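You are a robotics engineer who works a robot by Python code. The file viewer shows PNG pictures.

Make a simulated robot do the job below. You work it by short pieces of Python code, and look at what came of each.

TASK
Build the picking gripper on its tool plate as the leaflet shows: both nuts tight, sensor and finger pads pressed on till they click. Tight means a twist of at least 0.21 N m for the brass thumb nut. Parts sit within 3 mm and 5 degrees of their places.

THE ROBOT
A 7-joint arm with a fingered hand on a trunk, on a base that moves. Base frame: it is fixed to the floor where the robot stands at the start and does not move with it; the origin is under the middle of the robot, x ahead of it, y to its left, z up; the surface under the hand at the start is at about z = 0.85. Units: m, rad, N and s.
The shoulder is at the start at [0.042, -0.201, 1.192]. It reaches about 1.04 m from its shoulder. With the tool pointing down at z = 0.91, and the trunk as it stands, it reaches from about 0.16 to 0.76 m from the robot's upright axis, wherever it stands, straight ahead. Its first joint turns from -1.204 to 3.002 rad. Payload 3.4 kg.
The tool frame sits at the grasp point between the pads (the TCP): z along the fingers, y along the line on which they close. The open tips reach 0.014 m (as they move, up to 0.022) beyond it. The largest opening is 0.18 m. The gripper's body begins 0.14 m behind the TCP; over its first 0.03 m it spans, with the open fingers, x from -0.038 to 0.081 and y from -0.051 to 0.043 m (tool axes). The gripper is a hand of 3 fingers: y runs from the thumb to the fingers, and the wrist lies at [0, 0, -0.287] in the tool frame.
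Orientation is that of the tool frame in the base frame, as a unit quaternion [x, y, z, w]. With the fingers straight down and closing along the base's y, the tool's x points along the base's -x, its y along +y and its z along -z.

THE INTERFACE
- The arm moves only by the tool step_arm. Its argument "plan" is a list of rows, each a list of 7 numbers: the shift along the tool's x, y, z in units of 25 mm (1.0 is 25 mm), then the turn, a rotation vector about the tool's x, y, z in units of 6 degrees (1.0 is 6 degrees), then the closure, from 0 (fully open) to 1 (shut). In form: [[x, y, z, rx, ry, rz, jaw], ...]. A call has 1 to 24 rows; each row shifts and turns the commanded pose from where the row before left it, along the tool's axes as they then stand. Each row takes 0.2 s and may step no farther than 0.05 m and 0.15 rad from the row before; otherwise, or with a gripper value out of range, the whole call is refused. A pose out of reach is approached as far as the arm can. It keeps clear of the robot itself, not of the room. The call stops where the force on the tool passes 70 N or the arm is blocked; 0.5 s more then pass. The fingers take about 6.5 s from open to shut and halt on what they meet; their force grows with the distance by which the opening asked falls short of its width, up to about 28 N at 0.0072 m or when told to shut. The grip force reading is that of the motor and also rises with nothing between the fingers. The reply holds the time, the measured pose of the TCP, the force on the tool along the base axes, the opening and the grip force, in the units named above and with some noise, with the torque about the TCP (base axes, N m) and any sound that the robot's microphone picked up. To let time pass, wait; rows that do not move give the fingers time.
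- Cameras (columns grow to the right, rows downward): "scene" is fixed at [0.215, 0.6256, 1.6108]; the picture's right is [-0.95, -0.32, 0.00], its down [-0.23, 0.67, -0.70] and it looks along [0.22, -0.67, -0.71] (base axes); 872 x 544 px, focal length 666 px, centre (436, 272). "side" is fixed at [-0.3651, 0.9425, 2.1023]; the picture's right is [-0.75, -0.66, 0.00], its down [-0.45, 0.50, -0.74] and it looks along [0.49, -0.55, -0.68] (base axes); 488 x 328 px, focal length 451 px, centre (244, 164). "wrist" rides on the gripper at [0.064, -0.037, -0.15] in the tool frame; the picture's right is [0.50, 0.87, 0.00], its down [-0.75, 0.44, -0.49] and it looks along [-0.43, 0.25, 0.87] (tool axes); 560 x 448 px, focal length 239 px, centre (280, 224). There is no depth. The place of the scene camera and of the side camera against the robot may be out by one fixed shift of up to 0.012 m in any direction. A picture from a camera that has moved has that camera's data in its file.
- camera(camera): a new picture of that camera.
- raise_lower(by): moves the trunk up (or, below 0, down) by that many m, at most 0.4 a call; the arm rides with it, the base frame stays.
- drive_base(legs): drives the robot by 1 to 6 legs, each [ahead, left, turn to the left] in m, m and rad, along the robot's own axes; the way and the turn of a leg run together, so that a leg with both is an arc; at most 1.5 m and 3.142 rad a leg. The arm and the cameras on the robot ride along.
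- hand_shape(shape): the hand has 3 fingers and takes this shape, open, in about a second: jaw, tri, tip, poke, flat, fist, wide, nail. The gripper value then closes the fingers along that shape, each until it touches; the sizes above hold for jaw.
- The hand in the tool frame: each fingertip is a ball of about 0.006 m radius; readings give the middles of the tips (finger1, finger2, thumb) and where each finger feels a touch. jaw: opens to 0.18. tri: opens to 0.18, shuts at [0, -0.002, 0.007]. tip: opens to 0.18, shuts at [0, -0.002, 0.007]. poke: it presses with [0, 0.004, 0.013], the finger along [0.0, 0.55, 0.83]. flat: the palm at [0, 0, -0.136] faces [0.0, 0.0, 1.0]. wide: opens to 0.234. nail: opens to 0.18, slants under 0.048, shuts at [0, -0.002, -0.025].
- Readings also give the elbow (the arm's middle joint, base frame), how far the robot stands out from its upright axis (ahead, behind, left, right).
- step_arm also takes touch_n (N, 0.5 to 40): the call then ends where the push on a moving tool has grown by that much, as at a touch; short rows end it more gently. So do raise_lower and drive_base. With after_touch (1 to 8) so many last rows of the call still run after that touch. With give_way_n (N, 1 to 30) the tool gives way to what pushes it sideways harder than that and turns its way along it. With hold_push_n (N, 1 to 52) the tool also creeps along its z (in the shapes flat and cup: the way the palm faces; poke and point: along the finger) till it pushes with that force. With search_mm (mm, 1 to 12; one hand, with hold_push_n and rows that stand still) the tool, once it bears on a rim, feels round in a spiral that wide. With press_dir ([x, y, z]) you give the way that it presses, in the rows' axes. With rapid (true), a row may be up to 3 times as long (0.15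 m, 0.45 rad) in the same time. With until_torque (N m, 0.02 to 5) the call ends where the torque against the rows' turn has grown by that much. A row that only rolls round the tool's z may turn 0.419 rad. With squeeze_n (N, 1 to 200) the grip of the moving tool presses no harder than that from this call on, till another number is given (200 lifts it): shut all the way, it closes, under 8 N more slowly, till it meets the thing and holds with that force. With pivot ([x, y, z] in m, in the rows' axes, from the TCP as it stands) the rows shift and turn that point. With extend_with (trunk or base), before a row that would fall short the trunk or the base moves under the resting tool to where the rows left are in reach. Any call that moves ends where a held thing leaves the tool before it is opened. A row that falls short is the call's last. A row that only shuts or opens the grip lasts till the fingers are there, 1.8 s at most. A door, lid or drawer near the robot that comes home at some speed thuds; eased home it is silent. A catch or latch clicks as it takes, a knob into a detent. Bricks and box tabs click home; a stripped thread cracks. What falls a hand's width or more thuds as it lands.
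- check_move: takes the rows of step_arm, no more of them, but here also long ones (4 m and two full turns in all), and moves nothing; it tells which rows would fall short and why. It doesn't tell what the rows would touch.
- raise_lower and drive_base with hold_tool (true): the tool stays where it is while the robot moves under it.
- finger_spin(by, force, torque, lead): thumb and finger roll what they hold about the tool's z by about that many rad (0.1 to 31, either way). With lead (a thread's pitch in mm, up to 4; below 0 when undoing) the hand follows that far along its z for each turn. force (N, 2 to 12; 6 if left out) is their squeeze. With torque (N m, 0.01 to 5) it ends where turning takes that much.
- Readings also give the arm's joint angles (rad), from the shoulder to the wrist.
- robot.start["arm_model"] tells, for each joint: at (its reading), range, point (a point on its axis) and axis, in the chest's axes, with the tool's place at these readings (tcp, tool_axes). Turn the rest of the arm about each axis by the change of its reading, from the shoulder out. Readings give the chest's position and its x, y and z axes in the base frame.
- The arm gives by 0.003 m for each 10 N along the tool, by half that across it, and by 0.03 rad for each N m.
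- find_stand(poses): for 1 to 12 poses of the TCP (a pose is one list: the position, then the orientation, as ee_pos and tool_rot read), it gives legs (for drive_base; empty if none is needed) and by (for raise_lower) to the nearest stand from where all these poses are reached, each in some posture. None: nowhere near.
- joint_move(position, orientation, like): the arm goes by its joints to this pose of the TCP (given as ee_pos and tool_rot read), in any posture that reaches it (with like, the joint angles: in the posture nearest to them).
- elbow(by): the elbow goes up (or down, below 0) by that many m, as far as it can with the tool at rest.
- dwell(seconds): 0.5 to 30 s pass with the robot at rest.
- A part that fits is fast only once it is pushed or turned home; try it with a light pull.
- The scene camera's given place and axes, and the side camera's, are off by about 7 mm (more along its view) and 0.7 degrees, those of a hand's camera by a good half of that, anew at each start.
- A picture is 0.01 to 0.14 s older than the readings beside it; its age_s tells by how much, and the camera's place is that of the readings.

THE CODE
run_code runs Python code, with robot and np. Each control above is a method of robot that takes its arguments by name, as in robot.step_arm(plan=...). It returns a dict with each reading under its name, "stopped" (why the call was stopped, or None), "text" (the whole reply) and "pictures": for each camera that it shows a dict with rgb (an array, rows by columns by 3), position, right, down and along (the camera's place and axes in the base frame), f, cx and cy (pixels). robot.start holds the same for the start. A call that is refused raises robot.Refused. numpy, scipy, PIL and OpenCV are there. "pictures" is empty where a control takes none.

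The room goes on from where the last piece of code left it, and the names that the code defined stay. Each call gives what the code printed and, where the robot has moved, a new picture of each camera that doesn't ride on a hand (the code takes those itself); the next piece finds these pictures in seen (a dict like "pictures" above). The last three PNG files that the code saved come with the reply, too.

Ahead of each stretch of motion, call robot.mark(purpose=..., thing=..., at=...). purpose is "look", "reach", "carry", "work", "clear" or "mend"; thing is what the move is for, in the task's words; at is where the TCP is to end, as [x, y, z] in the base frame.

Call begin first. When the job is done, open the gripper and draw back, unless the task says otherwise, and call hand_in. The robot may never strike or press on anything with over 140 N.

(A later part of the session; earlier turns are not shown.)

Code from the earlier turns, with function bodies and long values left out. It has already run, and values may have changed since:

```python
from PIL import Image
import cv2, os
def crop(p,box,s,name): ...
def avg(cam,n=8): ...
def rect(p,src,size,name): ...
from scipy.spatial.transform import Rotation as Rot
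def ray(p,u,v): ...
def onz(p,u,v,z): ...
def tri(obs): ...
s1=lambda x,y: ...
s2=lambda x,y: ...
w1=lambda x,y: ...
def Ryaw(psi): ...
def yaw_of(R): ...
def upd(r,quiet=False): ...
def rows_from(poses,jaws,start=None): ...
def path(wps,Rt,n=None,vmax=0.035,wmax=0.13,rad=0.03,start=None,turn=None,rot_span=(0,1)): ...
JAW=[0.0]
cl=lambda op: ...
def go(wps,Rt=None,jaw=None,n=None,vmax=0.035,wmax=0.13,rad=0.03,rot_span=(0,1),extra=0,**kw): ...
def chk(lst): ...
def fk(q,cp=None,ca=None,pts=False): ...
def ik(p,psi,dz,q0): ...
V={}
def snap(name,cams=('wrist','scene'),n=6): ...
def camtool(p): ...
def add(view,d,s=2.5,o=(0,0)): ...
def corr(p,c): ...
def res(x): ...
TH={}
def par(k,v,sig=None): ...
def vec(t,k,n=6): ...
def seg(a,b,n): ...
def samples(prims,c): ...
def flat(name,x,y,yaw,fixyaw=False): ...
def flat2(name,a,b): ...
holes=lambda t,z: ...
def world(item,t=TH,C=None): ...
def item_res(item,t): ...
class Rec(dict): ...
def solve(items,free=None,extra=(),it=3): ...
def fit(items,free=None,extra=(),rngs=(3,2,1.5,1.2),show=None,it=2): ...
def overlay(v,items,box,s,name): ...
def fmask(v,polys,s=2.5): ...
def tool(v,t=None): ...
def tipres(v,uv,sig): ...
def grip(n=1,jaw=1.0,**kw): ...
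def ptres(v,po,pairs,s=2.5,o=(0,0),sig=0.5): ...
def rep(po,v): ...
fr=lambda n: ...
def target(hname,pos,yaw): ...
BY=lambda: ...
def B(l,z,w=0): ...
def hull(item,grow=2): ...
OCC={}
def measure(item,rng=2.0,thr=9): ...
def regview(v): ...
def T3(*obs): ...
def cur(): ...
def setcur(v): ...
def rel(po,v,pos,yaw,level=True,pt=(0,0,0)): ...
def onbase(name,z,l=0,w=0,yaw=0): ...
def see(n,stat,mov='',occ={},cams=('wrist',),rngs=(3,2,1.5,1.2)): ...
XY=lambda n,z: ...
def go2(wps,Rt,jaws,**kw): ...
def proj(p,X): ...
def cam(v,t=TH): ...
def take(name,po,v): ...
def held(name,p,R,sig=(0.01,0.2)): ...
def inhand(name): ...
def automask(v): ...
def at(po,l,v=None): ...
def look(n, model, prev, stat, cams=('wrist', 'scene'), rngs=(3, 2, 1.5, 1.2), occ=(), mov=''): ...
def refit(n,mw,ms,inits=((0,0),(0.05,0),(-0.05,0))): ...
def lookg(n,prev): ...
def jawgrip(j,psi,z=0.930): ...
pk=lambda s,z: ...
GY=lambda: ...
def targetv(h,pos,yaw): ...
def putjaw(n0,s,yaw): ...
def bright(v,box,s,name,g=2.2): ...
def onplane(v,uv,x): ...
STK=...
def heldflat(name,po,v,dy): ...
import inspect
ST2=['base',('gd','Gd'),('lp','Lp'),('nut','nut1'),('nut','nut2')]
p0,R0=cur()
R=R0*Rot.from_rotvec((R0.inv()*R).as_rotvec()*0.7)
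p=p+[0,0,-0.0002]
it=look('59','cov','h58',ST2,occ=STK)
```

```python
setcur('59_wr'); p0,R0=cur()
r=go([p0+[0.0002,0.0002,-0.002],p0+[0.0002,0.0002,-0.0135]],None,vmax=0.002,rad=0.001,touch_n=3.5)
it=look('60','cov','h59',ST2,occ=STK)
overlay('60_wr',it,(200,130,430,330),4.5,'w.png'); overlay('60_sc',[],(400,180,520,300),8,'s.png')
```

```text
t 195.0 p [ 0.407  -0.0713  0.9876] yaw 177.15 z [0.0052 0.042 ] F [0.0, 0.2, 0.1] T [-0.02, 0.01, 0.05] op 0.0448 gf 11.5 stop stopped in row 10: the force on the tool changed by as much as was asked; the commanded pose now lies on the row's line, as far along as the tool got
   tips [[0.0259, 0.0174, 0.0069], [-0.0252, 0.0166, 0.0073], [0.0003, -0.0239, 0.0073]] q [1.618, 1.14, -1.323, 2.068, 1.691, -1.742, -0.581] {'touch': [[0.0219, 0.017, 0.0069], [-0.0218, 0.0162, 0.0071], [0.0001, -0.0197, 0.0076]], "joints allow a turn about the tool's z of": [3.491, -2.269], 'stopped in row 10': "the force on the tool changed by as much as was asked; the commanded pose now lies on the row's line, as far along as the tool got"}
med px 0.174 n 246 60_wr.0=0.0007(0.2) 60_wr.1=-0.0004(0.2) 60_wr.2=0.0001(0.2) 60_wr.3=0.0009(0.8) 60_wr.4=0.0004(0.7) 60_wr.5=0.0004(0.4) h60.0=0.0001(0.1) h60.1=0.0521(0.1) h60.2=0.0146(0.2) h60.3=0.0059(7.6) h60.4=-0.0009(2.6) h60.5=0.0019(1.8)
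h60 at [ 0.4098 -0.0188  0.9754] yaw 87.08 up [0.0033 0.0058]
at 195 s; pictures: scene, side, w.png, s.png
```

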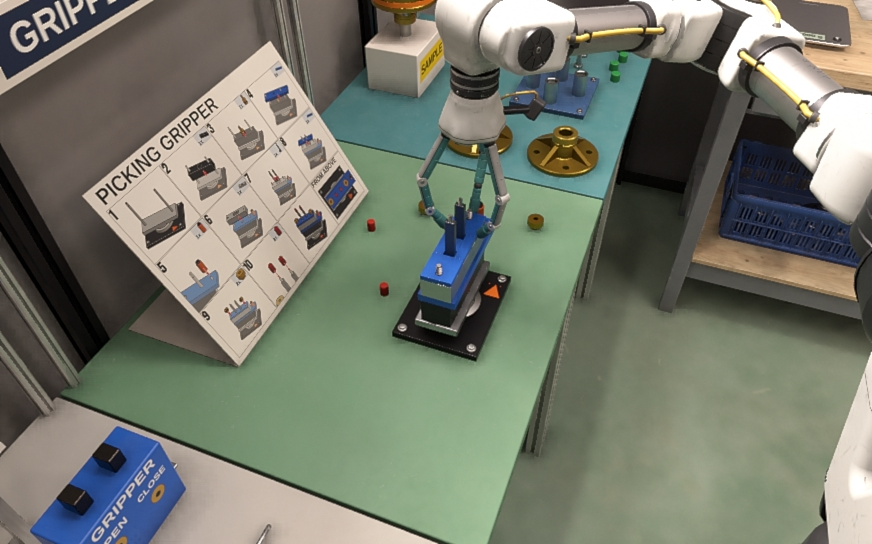

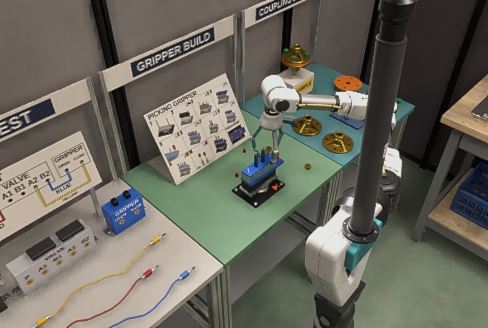

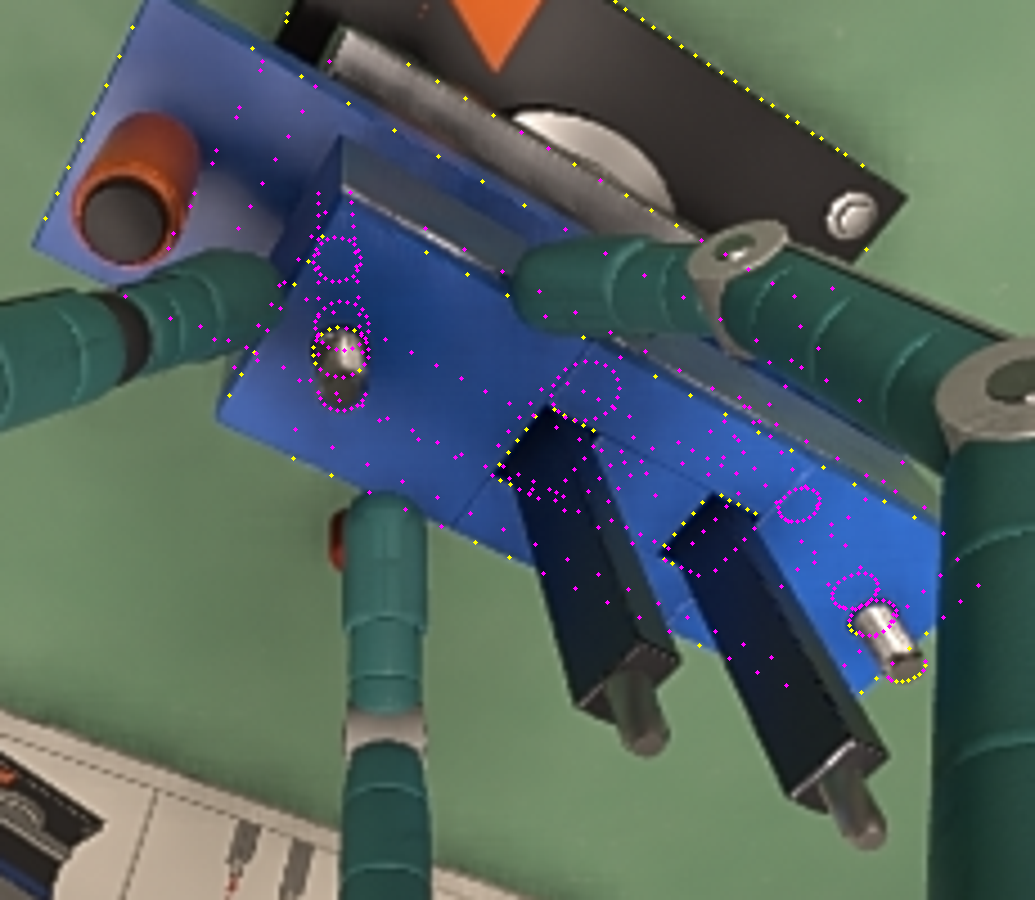

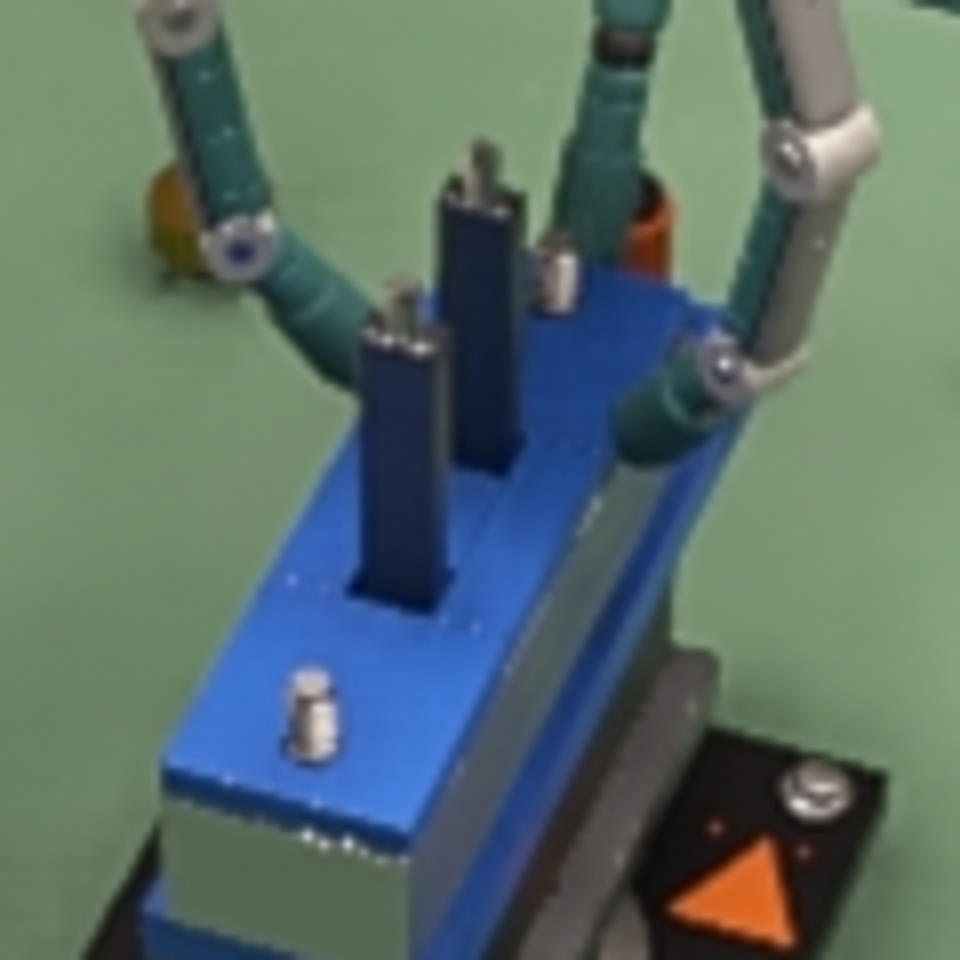

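```python
setcur('60_wr'); p0,R0=cur()
robot.mark(purpose='clear',thing='blue cover plate',at=[float(p0[0]),float(p0[1])-0.004,1.03])
grip(1,cl(0.054))
r=go([p0+[0,0,0.012],[p0[0],p0[1]-0.004,1.03]],177,vmax=0.015,rot_span=(0.3,1))
n2=np.r_[XY('nut2',0.905)]
print(n2)
robot.mark(purpose='reach',thing='brass thumb nut',at=[float(n2[0]),float(n2[1]),0.869])
r=upd(robot.hand_shape(shape='tip'))
snap('61')
crop(V['61_wr'],(0,0,560,448),2,'w.png'); overlay('61_sc',[],(400,180,520,300),8,'s.png')
```

```text
t 196.4 p [ 0.4065 -0.0709  0.9871] yaw 177.20 z [0.0053 0.0435] F [0.2, -0.1, 0.5] T [0.03, -0.02, 0.07] op 0.0547 gf 0.1 stop None
   tips [[0.0288, 0.0169, 0.0071], [-0.0288, 0.0175, 0.0076], [0.0003, -0.0328, 0.0069]] q [1.616, 1.141, -1.323, 2.072, 1.691, -1.74, -0.581] {'mean force': [0.28, 0.05, 0.55], "joints allow a turn about the tool's z of": [3.491, -2.269]}
t 197.9 p [ 0.4071 -0.0749  1.0301] yaw 176.76 z [-0.0004 -0.0047] F [0.7, 0.5, 0.2] T [-0.01, -0.03, 0.02] op 0.0547 gf 0.0 stop None
   tips [[0.0288, 0.0169, 0.0071], [-0.0288, 0.0175, 0.0076], [0.0003, -0.0328, 0.0069]] q [1.684, 1.1, -1.288, 2.037, 1.733, -1.855, -0.553] {"joints allow a turn about the tool's z of": [3.491, -2.443]}
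[ 0.3334 -0.2395  0.905 ]
t 198.8 p [ 0.4073 -0.0749  1.0301] yaw 176.77 z [-0.0006 -0.0052] F [0.0, 1.5, 0.3] T [-0.03, 0.0, -0.04] op 0.1786 gf 0.1 stop None
   tips [[0.0834, 0.0484, 0.0069], [-0.0829, 0.0476, 0.0085], [0.0, -0.0967, 0.006]] q [1.684, 1.1, -1.29, 2.037, 1.731, -1.855, -0.553] {}
at 199 s; pictures: scene, side, w.png, s.png
```

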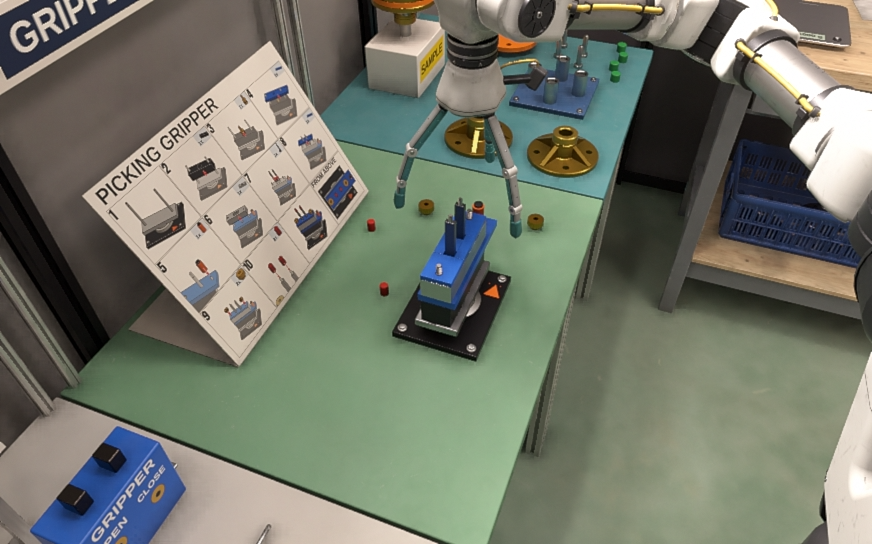

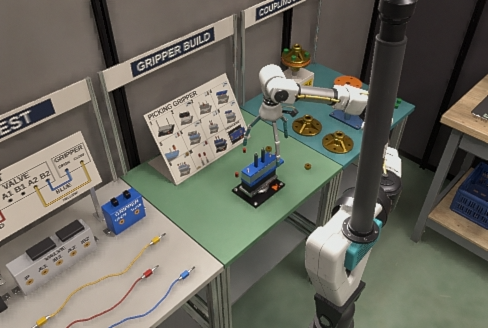

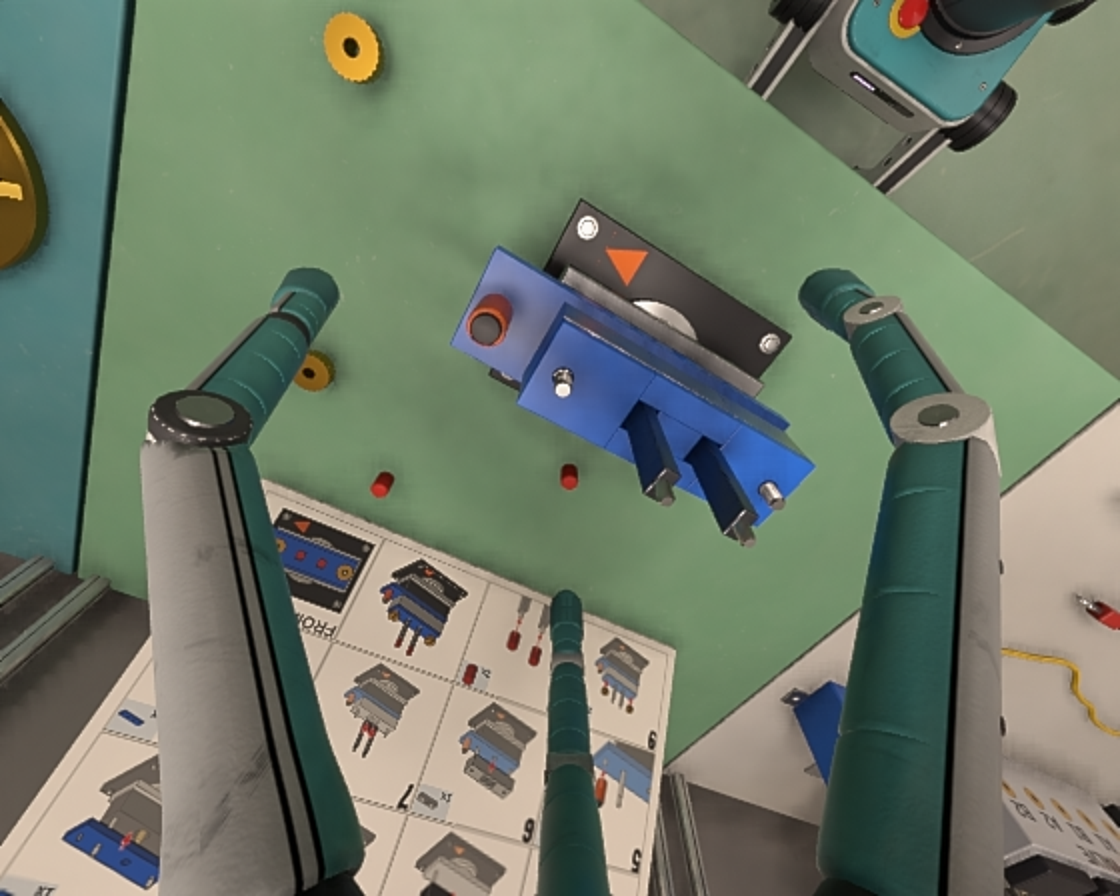

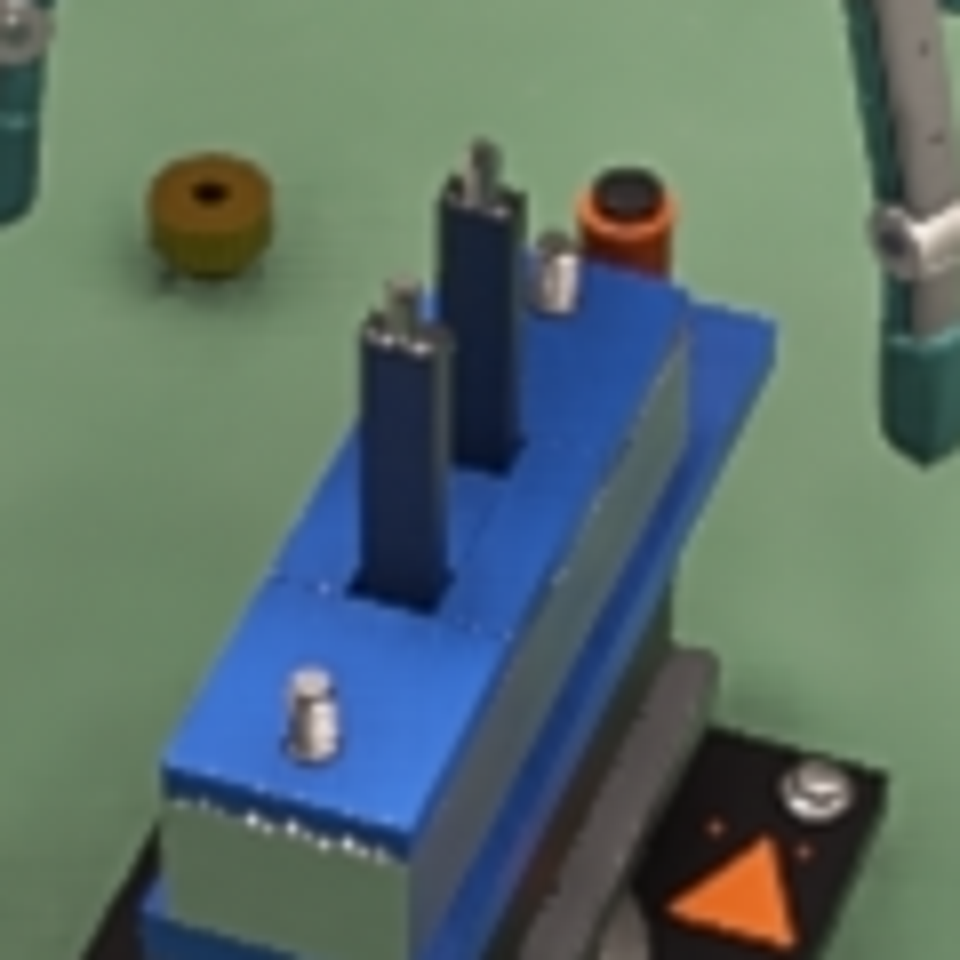

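```python
JAW[0]=0.0
onbase('Cov',0.9745-TH['zt'],0,0,180)
w='61_wr'; regview(w)
onbase('J2',0.9543-TH['zt'],0.0127,0,0)
STK=[('cov','Cov'),('gd','Gd'),('lp','Lp'),('blk','Blk')]
its=[(w,'cov','Cov'),('61_sc','cov','Cov'),(w,'base','base'),(w,'lp','Lp'),(w,'nut','nut2'),(w,'pad','pad1'),(w,'pad','pad2')]
OCC[(w,'base','base')]=[(w,*o) for o in STK]; OCC[(w,'lp','Lp')]=[(w,*o) for o in STK[:2]]
OCC[(w,'cov','Cov')]=[(w,'jawU','J1'),(w,'jawU','J2')]; OCC[('61_sc','cov','Cov')]=[('61_sc','jawU','J1'),('61_sc','jawU','J2')]
fit(its,fr('Cov 61_wr'),show=lambda k:True); rep('Cov',w)
overlay(w,its+[(w,'jawU','J1'),(w,'jawU','J2')],(210,90,420,290),5,'w.png')
p=avg('scene',16)
a=Image.fromarray(p['rgb']).crop((515,205,555,240)).resize((560,490),Image.BICUBIC)
b=Image.fromarray(p['rgb']).crop((200,255,305,347)).resize((560,490),Image.BICUBIC)
im=Image.new('RGB',(1120,490)); im.paste(a,(0,0)); im.paste(b,(560,0)); im.save('s.png')
print({k:round(v,4) for k,v in TH.items() if k.startswith('nut') or k.startswith('n.') or k.startswith('pad') or k.startswith('cov') or k.startswith('rod') or k.startswith('base')})
```

```text
med px 0.182 n 303 61_wr.0=-0.0006(0.3) 61_wr.1=0.0002(0.2) 61_wr.2=0.0004(0.2) 61_wr.3=0.0013(0.7) 61_wr.4=0.0009(0.7) 61_wr.5=0.0009(0.4) Cov.a=3.1335(1.8) Cov.l=0.0000(0.1) Cov.w=-0.0002(0.1) Cov.z=0.1245(0.2)
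Cov at [ 0.4095 -0.0189  0.9753] yaw 86.60 up [0. 0.]
{'cov_h': np.float64(0.0068), 'rod_h': np.float64(0.1449), 'rod_r': np.float64(0.0036), 'cov.x': np.float64(0.3089), 'cov.y': np.float64(0.024), 'cov.a': np.float64(1.289), 'base.x': np.float64(0.4097), 'base.y': np.float64(-0.0189), 'base.a': np.float64(-1.622), 'pad_r': np.float64(0.0068), 'pad_h': np.float64(0.0168), 'nut_r': np.float64(0.0138), 'nut_h': np.float64(0.0171), 'nut_h0': np.float64(0.006), 'nut_hr': np.float64(0.0039), 'pad1.x': np.float64(0.5209), 'pad1.y': np.float64(-0.0148), 'pad1.a': np.float64(0.0), 'pad2.x': np.float64(0.5971), 'pad2.y': np.float64(-0.1472), 'pad2.a': np.float64(0.0), 'nut1.x': np.float64(0.523), 'nut1.y': np.float64(-0.2195), 'nut1.a': np.float64(0.0), 'nut2.x': np.float64(0.3334), 'nut2.y': np.float64(-0.2395), 'nut2.a': np.float64(0.0), 'cov2.x': np.float64(0.2944), 'cov2.y': np.float64(0.0258), 'cov2.a': np.float64(1.4256)}
at 199 s; pictures: w.png, s.png
```

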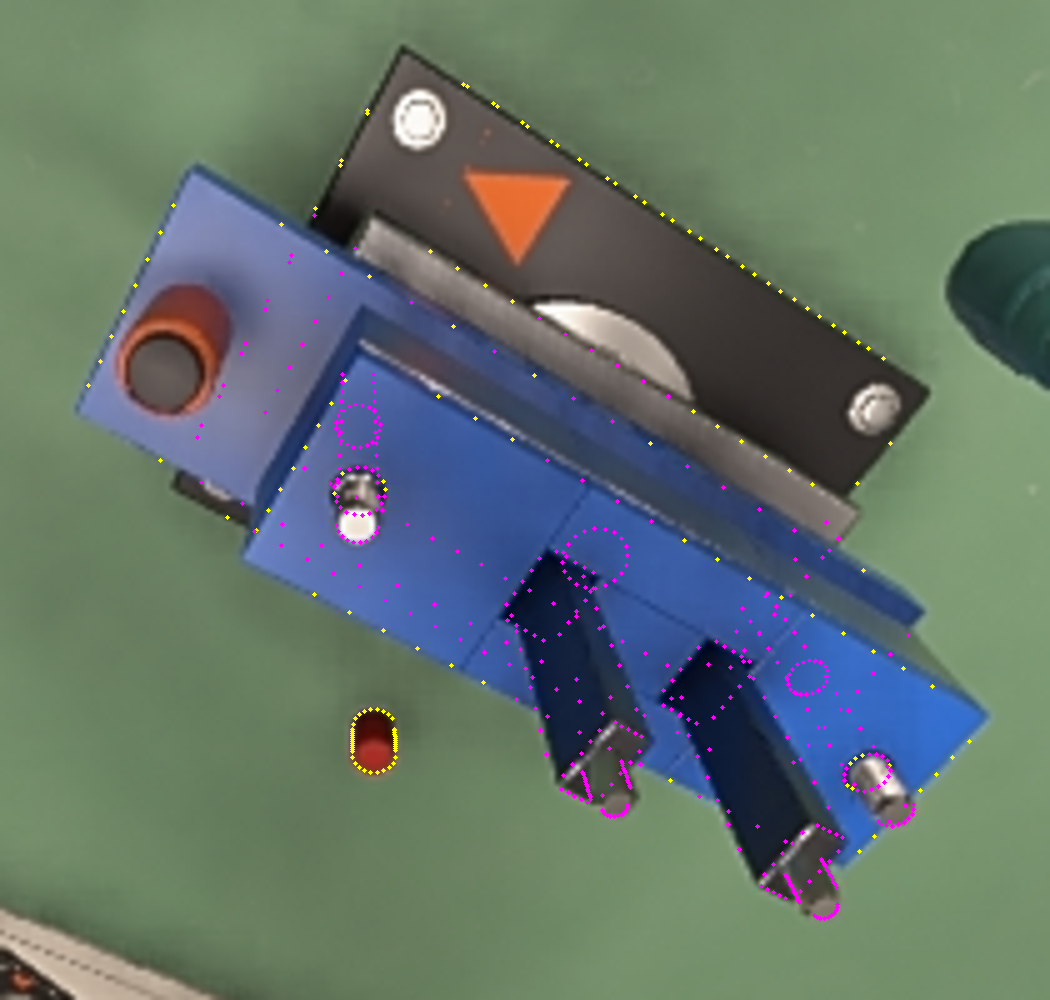

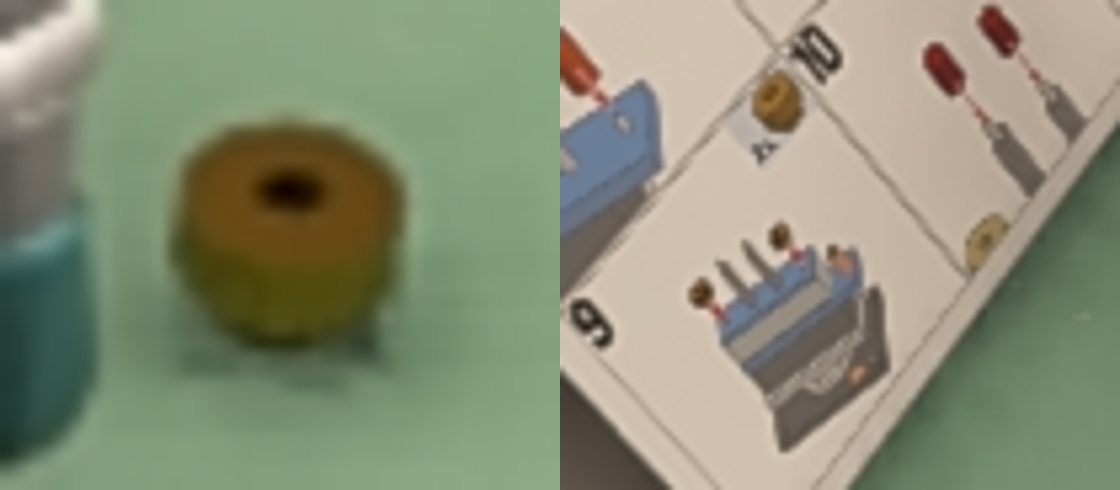

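```python
setcur('61_wr')
r=go([[0.345,-0.215,1.005],[0.3334,-0.2395,0.893]],177,jaw=cl(0.042),n=22,rad=0.08)
it=see('62',[('nut','nut2'),('nut','nut1'),'base',('lp','Lp')],mov='nut2',occ={'base':STK,('lp','Lp'):STK[:2]},cams=('wrist','scene'))
overlay('62_wr',it,(0,0,560,448),2,'w.png'); overlay('62_wr',it,(230,150,340,260),9,'s.png')
```

```text
t 203.6 p [ 0.3332 -0.2394  0.8934] yaw 176.80 z [-0.0021 -0.0058] F [-0.3, 0.2, -0.1] T [0.0, 0.01, 0.02] op 0.0412 gf 0.0 stop None
   tips [[0.0233, 0.0141, 0.0069], [-0.024, 0.0145, 0.0079], [-0.0005, -0.0269, 0.0076]] q [1.396, 1.515, -1.365, 2.1, 1.532, -1.552, -0.932] {"joints allow a turn about the tool's z of": [3.84, -1.92]}
med px 0.178 n 151 62_wr.0=0.0007(0.3) 62_wr.1=0.0001(0.4) 62_wr.2=-0.0005(0.2) 62_wr.3=0.0019(1.1) 62_wr.4=-0.0004(1.0) 62_wr.5=0.0021(0.7) nut2.a=-0.0000(0.1) nut2.x=0.3331(0.2) nut2.y=-0.2392(0.2)
tool [ 0.3328 -0.2392  0.8937] 176.69732060183895
at 204 s; pictures: scene, side, w.png, s.png
```

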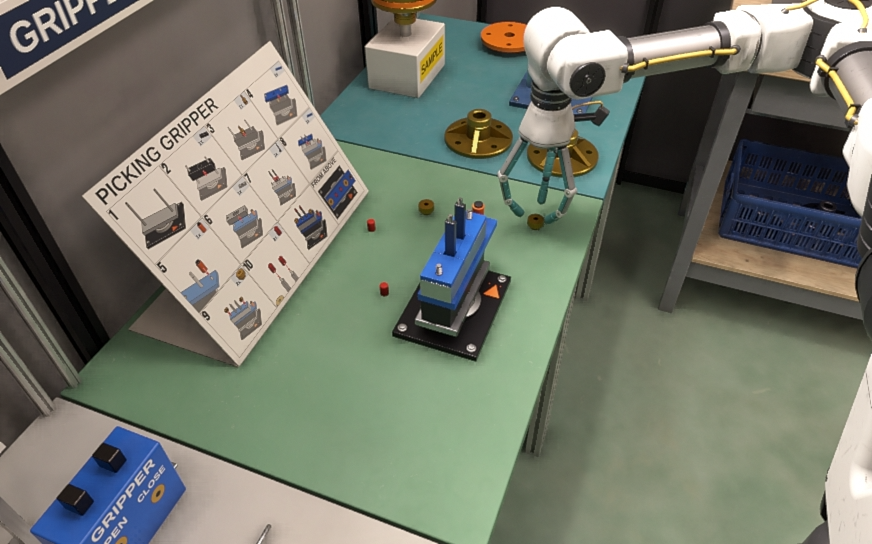

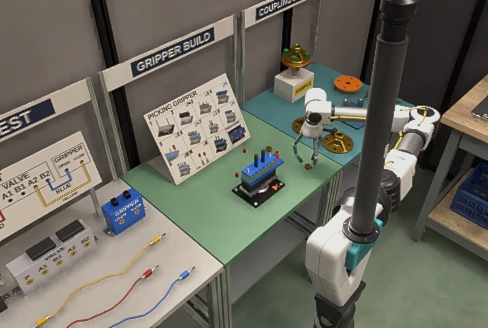

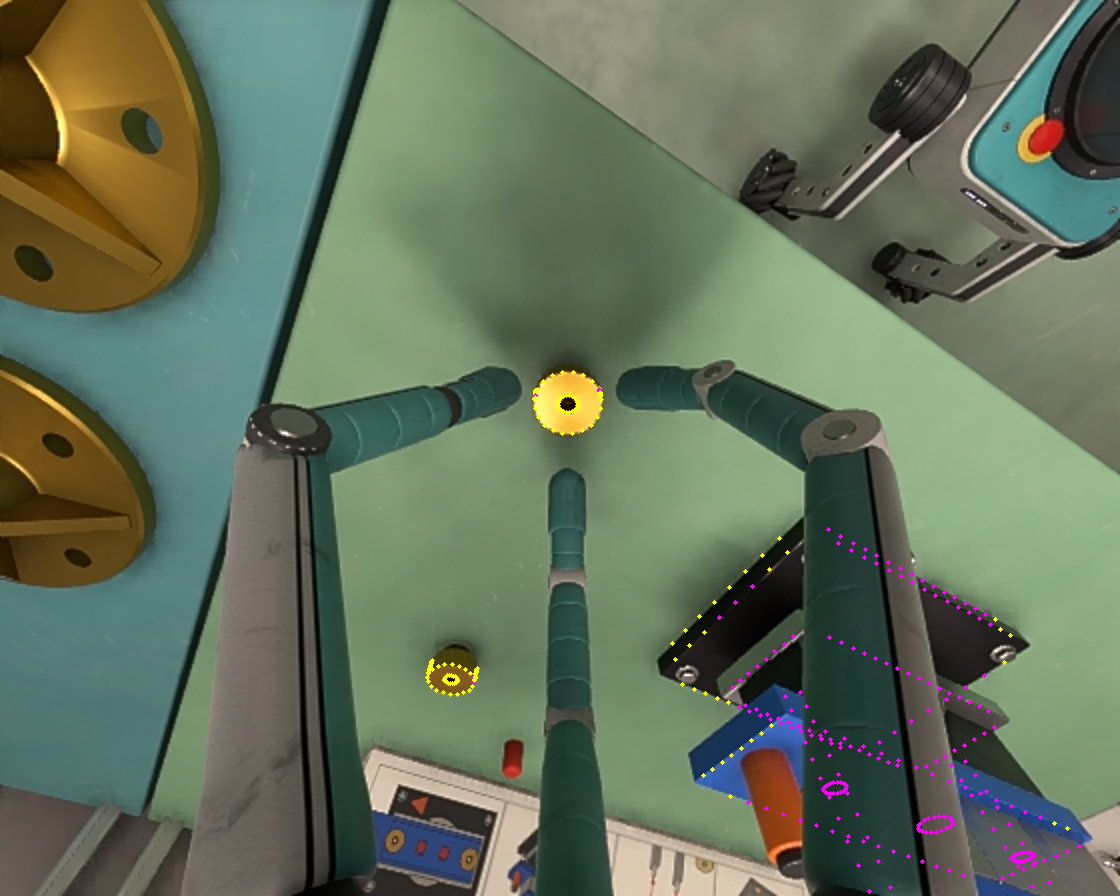

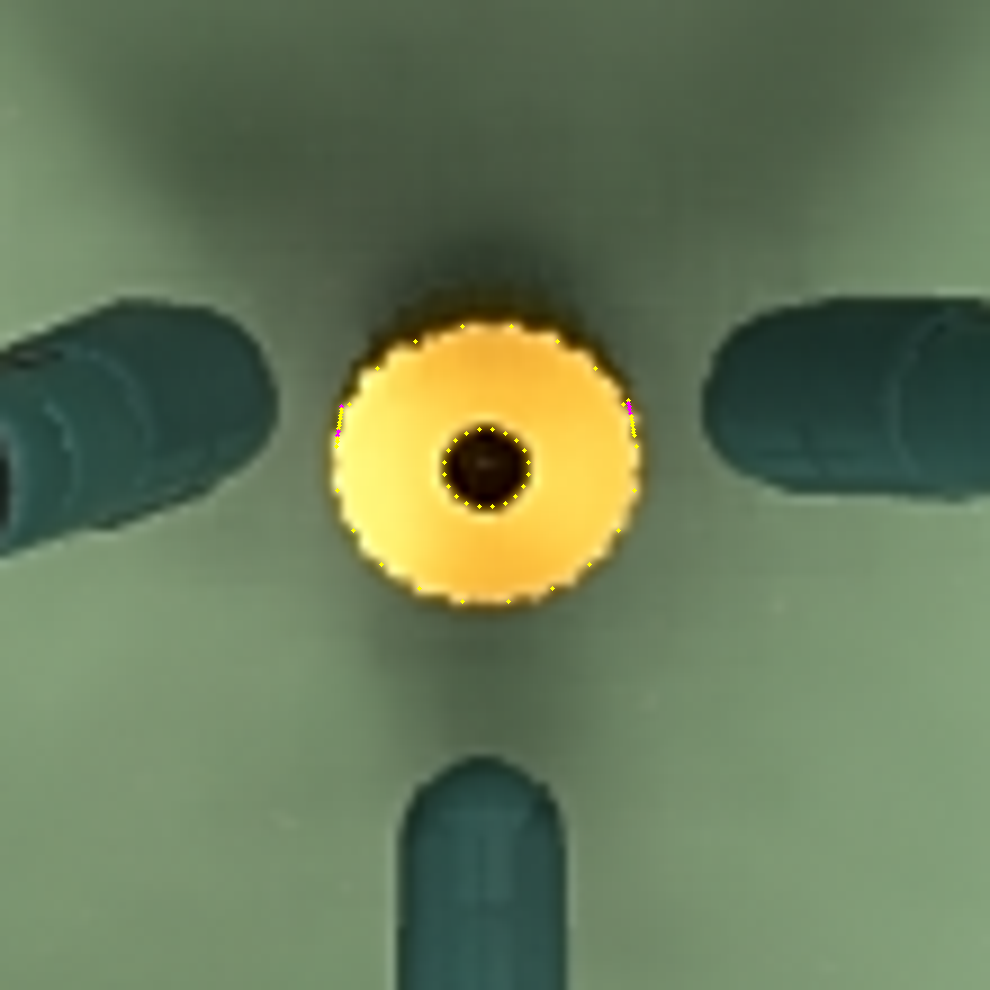

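```python
def zoom(v,box,s,g=1.0):
    a=V[v]['rgb'].astype(float)/255; a=(a**g*255).astype(np.uint8)
    im=Image.fromarray(a).crop(box); return im.resize((int(im.width*s),int(im.height*s)),Image.BICUBIC)
def side(*ims,f='w.png'):
    W=sum(i.width for i in ims); H=max(i.height for i in ims); im=Image.new('RGB',(W,H)); x=0
    for i in ims: im.paste(i,(x,0)); x+=i.width
    im.save(f)
def rings(v,box,s,lst,g=0.6):
    im=np.array(zoom(v,box,s,g)); C=cam(v)
    for (c,r,col) in lst:
        a=np.linspace(0,2*np.pi,40,endpoint=False); P=np.array(c)+np.c_[np.cos(a),np.sin(a),0*a]*r
        for u in (proj(C,P)-box[:2])*s: cv2.circle(im,(int(u[0]),int(u[1])),1,col,-1)
    return Image.fromarray(im)
zt=TH['zt']; box=(205,315,250,355)
side(zoom('62_wr',box,13,0.55),rings('62_wr',box,13,[(XY('nut1',zt+0.017),0.014,(255,0,0)),(XY('nut1',zt+0.006),0.014,(0,0,255)),(XY('nut1',zt),0.011,(255,255,255))]))
```

```text
at 204 s; pictures: w.png
```

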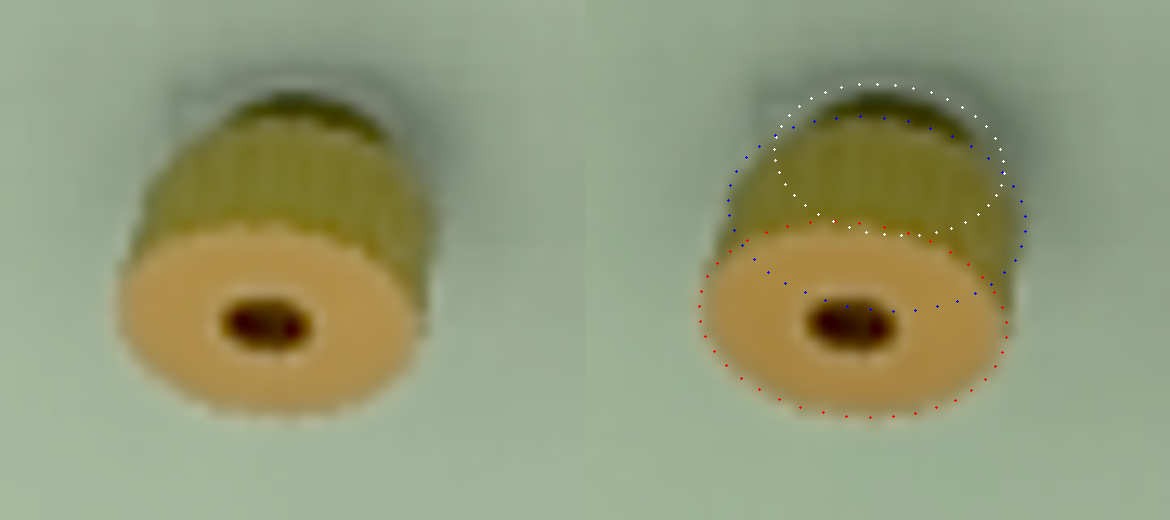

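```python
p=XY('nut2',0.8693)
r=go([p],177,vmax=0.008)
r=grip(1,cl(0.02),squeeze_n=12)
snap('63'); take('h63','nut2','63_wr'); w='63_wr'
it=[(w,'nut','h63'),('63_sc','nut','h63'),(w,'nut','nut1'),(w,'base','base')]; OCC[(w,'base','base')]=[(w,*o) for o in STK]
fit(it,fr('h63 63_wr'),show=lambda k:True); rep('h63',w)
side(zoom(w,(230,165,340,275),5),zoom('63_sc',(505,195,565,250),10))
```

```text
t 205.2 p [ 0.332  -0.24    0.8669] yaw 177.11 z [0.0035 0.008 ] F [0.3, 0.4, 0.6] T [-0.02, 0.0, -0.01] op 0.0412 gf 0.1 stop None
   tips [[0.0233, 0.0141, 0.0069], [-0.024, 0.0145, 0.0079], [-0.0005, -0.0269, 0.0076]] q [1.353, 1.518, -1.389, 2.091, 1.506, -1.484, -0.951] {"joints allow a turn about the tool's z of": [3.84, -1.92]}
t 206.7 p [ 0.3319 -0.2401  0.867 ] yaw 177.10 z [0.0036 0.008 ] F [-0.8, 0.4, 1.0] T [0.03, -0.03, -0.01] op 0.0252 gf 11.5 stop None
   tips [[0.0148, 0.0088, 0.0066], [-0.0148, 0.0093, 0.0078], [0.0, -0.0168, 0.0063]] q [1.353, 1.518, -1.389, 2.091, 1.506, -1.484, -0.949] {'mean force': [0.01, 0.05, -0.08], 'touch': [[0.0121, 0.007, 0.0074], [-0.012, 0.0067, 0.0066], [0.0003, -0.0131, 0.0051]], "joints allow a turn about the tool's z of": [3.84, -1.92]}
med px 0.173 n 176 63_wr.0=-0.0000(0.3) 63_wr.1=0.0012(0.3) 63_wr.2=0.0005(0.2) 63_wr.3=-0.0002(1.1) 63_wr.4=0.0016(0.9) 63_wr.5=-0.0004(0.5) h63.0=0.0002(0.4) h63.1=0.0009(0.4) h63.2=0.0160(0.3) h63.3=0.0392(21.9) h63.4=-0.0110(20.6) h63.5=-0.0473(149.0)
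h63 at [ 0.3328 -0.2387  0.8512] yaw 357.34 up [-0.0115 -0.0401]
at 207 s; pictures: scene, side, w.png
```

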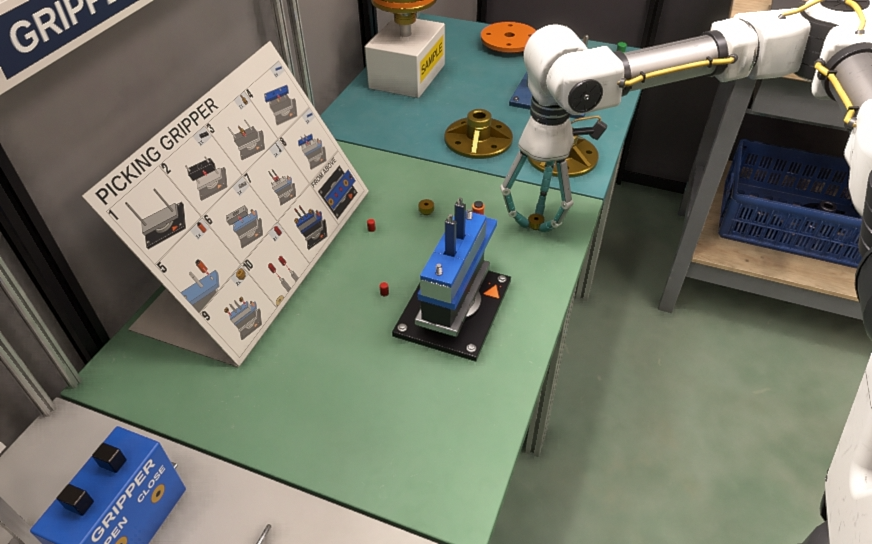

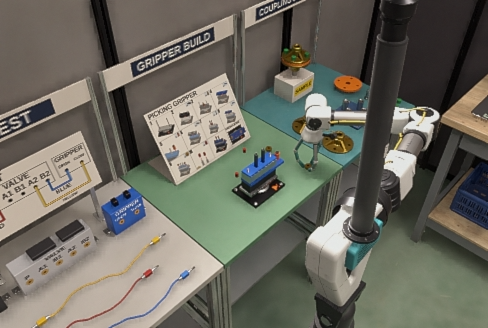

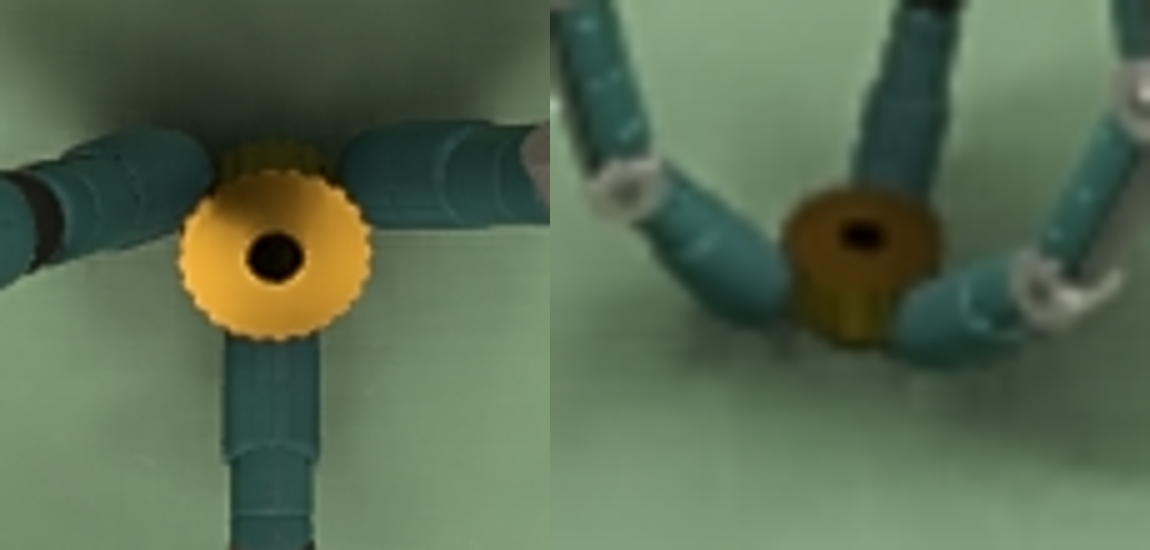

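```python
setcur('63_wr'); p0=cur()[0]
hp=inhand('h63')[0]; psi=200
A=B(TH['hs'],1.003); p=A-Ryaw(psi).apply(hp); print(A,p,TH['hs'])
robot.mark(purpose='carry',thing='brass thumb nut',at=[float(p[0]),float(p[1]),1.008])
r=go([p0+[0.002,0.004,0.09],[0.37,-0.16,1.03],p+[-0.004,-0.01,0.008],p],psi,vmax=0.025,rad=0.05,rot_span=(0.1,0.9))
ST3=['base',('cov','Cov'),('lp','Lp'),('nut','nut1'),('pad','pad2')]
def lookn(n,model,prev,stat=None,extra=(),rngs=(3,2,1.5,1.2),mov=''):
    stat=stat or ST3
    snap(n); h='h'+n; w=n+'_wr'; s=n+'_sc'; regview(w)
    it=[]
    if prev: 
        held(h,*inhand(prev),sig=(0.005,0.05)); it=[(w,model,h),(s,model,h)]
        OCC[it[1]]=[(s,'jawU','J1'),(s,'jawU','J2')]; OCC[it[0]]=[(w,'jawU','J1'),(w,'jawU','J2')]
    st=[(w,*(m if isinstance(m,tuple) else (m,m))) for m in stat]
    for x in st: OCC[x]=it[:1]+[(w,*o) for o in (STK[:STK.index(x[1:])] if x[1:] in STK else ([] if x[1]=='jawU' else STK))]+[(w,*o) for o in [('jawU','J1'),('jawU','J2')]+list(extra) if o!=x[1:]]
    fit(it+st,fr((h if prev else '')+' '+w+' '+mov),rngs=rngs,show=lambda k:True)
    if prev: rep(h,w)
    setcur(w); print('tool',cur()[0],yaw_of(cur()[1]),cur()[1].as_matrix()[:2,2]); return it+st
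it=lookn('64','nut','h63')
overlay('64_wr',it,(180,110,420,330),4.5,'w.png'); overlay('64_sc',it,(420,160,520,290),8,'s.png')
```

```text
[ 0.4066 -0.0788  1.003 ] [ 0.4071 -0.0796  1.019 ] 0.05994449038188128
t 210.2 p [ 0.4067 -0.0769  1.0188] yaw 200.15 z [-0.0044  0.0002] F [0.6, 0.0, -0.6] T [0.02, -0.01, 0.0] op 0.0251 gf 11.8 stop None
   tips [[0.0148, 0.0088, 0.0066], [-0.0148, 0.0093, 0.0078], [0.0, -0.0168, 0.0063]] q [1.649, 1.107, -1.274, 2.044, 1.717, -1.845, -0.967] {'touch': [[0.0124, 0.0073, 0.0073], [-0.0118, 0.0061, 0.0071], [0.0003, -0.0131, 0.0057]], "joints allow a turn about the tool's z of": [4.014, -1.92]}
med px 0.195 n 209 64_wr.0=-0.0010(0.2) 64_wr.1=0.0015(0.2) 64_wr.2=-0.0002(0.2) 64_wr.3=-0.0003(0.9) 64_wr.4=0.0016(0.7) 64_wr.5=0.0011(0.5) h64.0=0.0001(0.3) h64.1=0.0010(0.2) h64.2=0.0165(0.2) h64.3=-0.0128(14.6) h64.4=0.0018(16.4) h64.5=0.0001(50.0)
h64 at [ 0.4069 -0.0761  1.0037] yaw 20.36 up [ 0.005  -0.0202]
tool [ 0.4074 -0.077   1.0201] 200.1448894979843 [-0.0039  0.001 ]
at 210 s; pictures: scene, side, w.png, s.png
```

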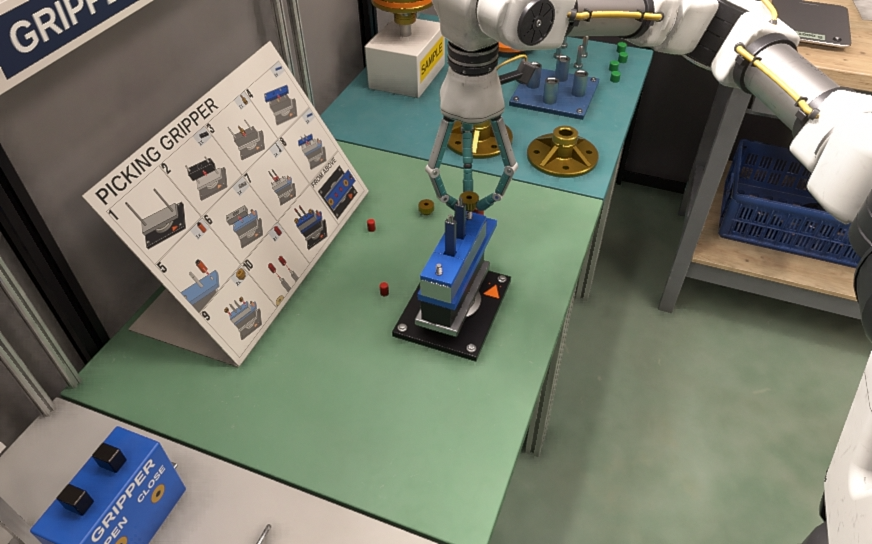

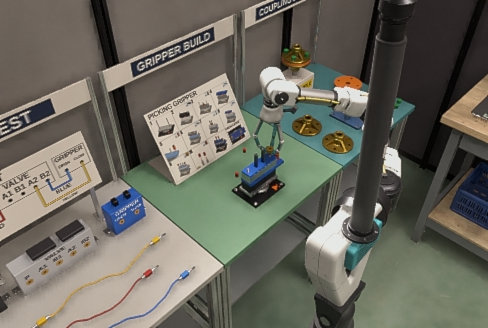

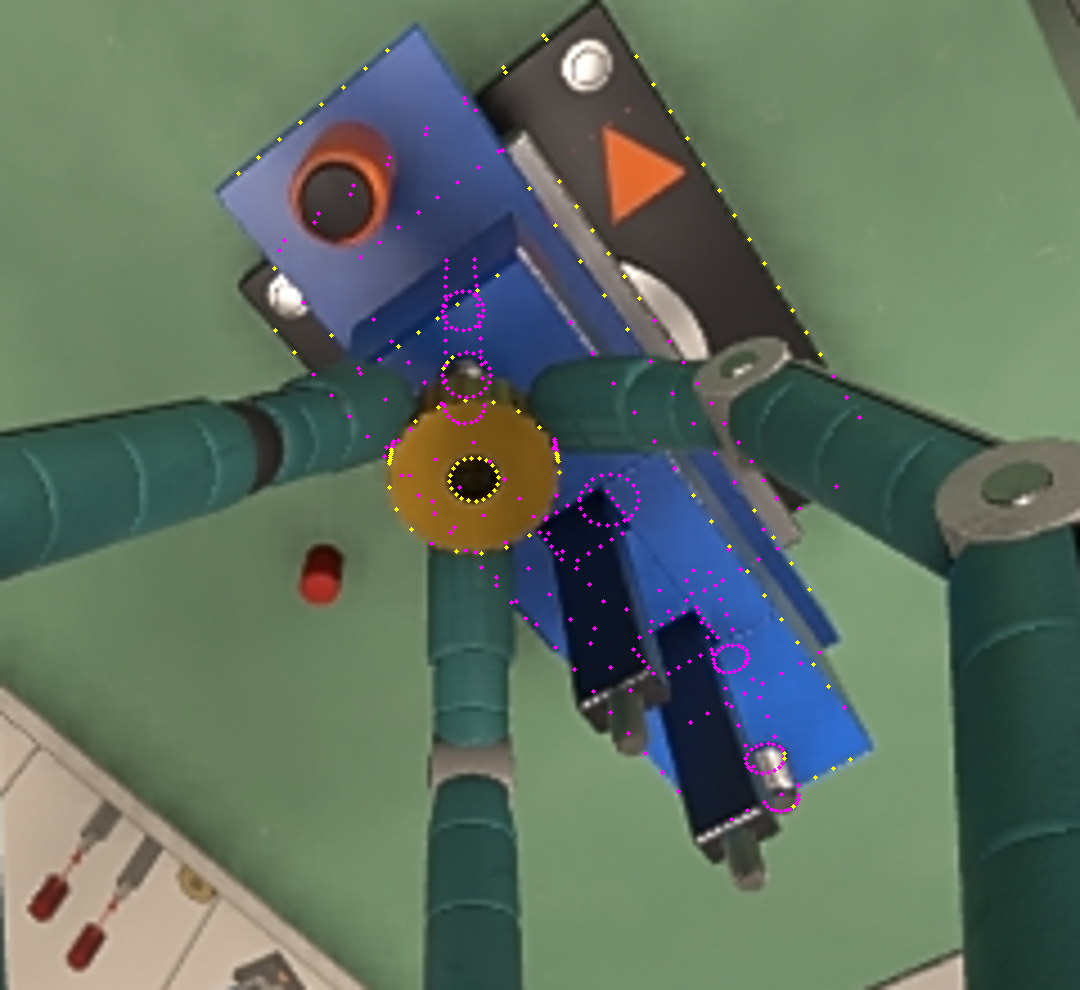

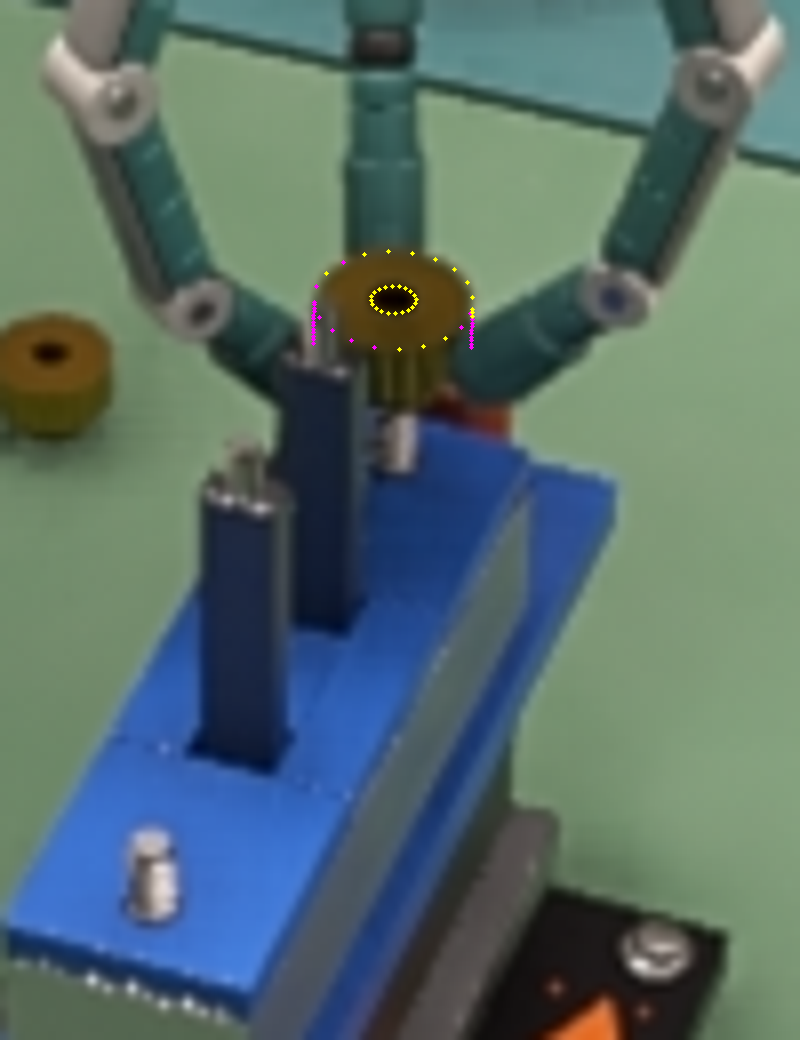

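```python
def ctr(h,v,l,z,pt=0.008):
    c=at(h,[0,0,pt],v); setcur(v); return cur()[0]+B(l,z+pt)-c
p=ctr('h64','64_wr',TH['hs'],0.998)
r=go([p],200,vmax=0.004)
it=lookn('65','nut','h64'); print(at('h65',[0,0,0.008],'65_wr')-B(TH['hs'],0))
side(zoom('65_wr',(230,165,340,275),5),zoom('65_sc',(440,180,500,235),10))
```

```text
t 211.2 p [ 0.4071 -0.0815  1.0149] yaw 200.23 z [ 0.0063 -0.005 ] F [0.2, -0.1, -1.0] T [-0.02, 0.01, 0.0] op 0.0251 gf 11.8 stop None
   tips [[0.0148, 0.0088, 0.0066], [-0.0148, 0.0093, 0.0078], [0.0, -0.0168, 0.0063]] q [1.639, 1.121, -1.278, 2.056, 1.698, -1.833, -0.972] {'touch': [[0.012, 0.0074, 0.0071], [-0.0124, 0.0078, 0.0078], [0.0004, -0.0134, 0.0063]], "joints allow a turn about the tool's z of": [4.014, -1.92]}
med px 0.205 n 208 65_wr.0=-0.0001(0.2) 65_wr.1=0.0001(0.2) 65_wr.2=0.0003(0.2) 65_wr.3=-0.0002(0.9) 65_wr.4=0.0010(0.7) 65_wr.5=-0.0004(0.5) h65.0=-0.0002(0.3) h65.1=0.0006(0.2) h65.2=0.0165(0.2) h65.3=-0.0053(14.9) h65.4=-0.0123(16.8) h65.5=0.0009(50.0)
h65 at [ 0.4075 -0.0803  0.9985] yaw 20.49 up [-0.0174 -0.014 ]
tool [ 0.4075 -0.0809  1.015 ] 200.2270812330947 [ 0.0051 -0.0045]
[ 0.0008 -0.0017  1.0065]
at 211 s; pictures: scene, side, w.png
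```

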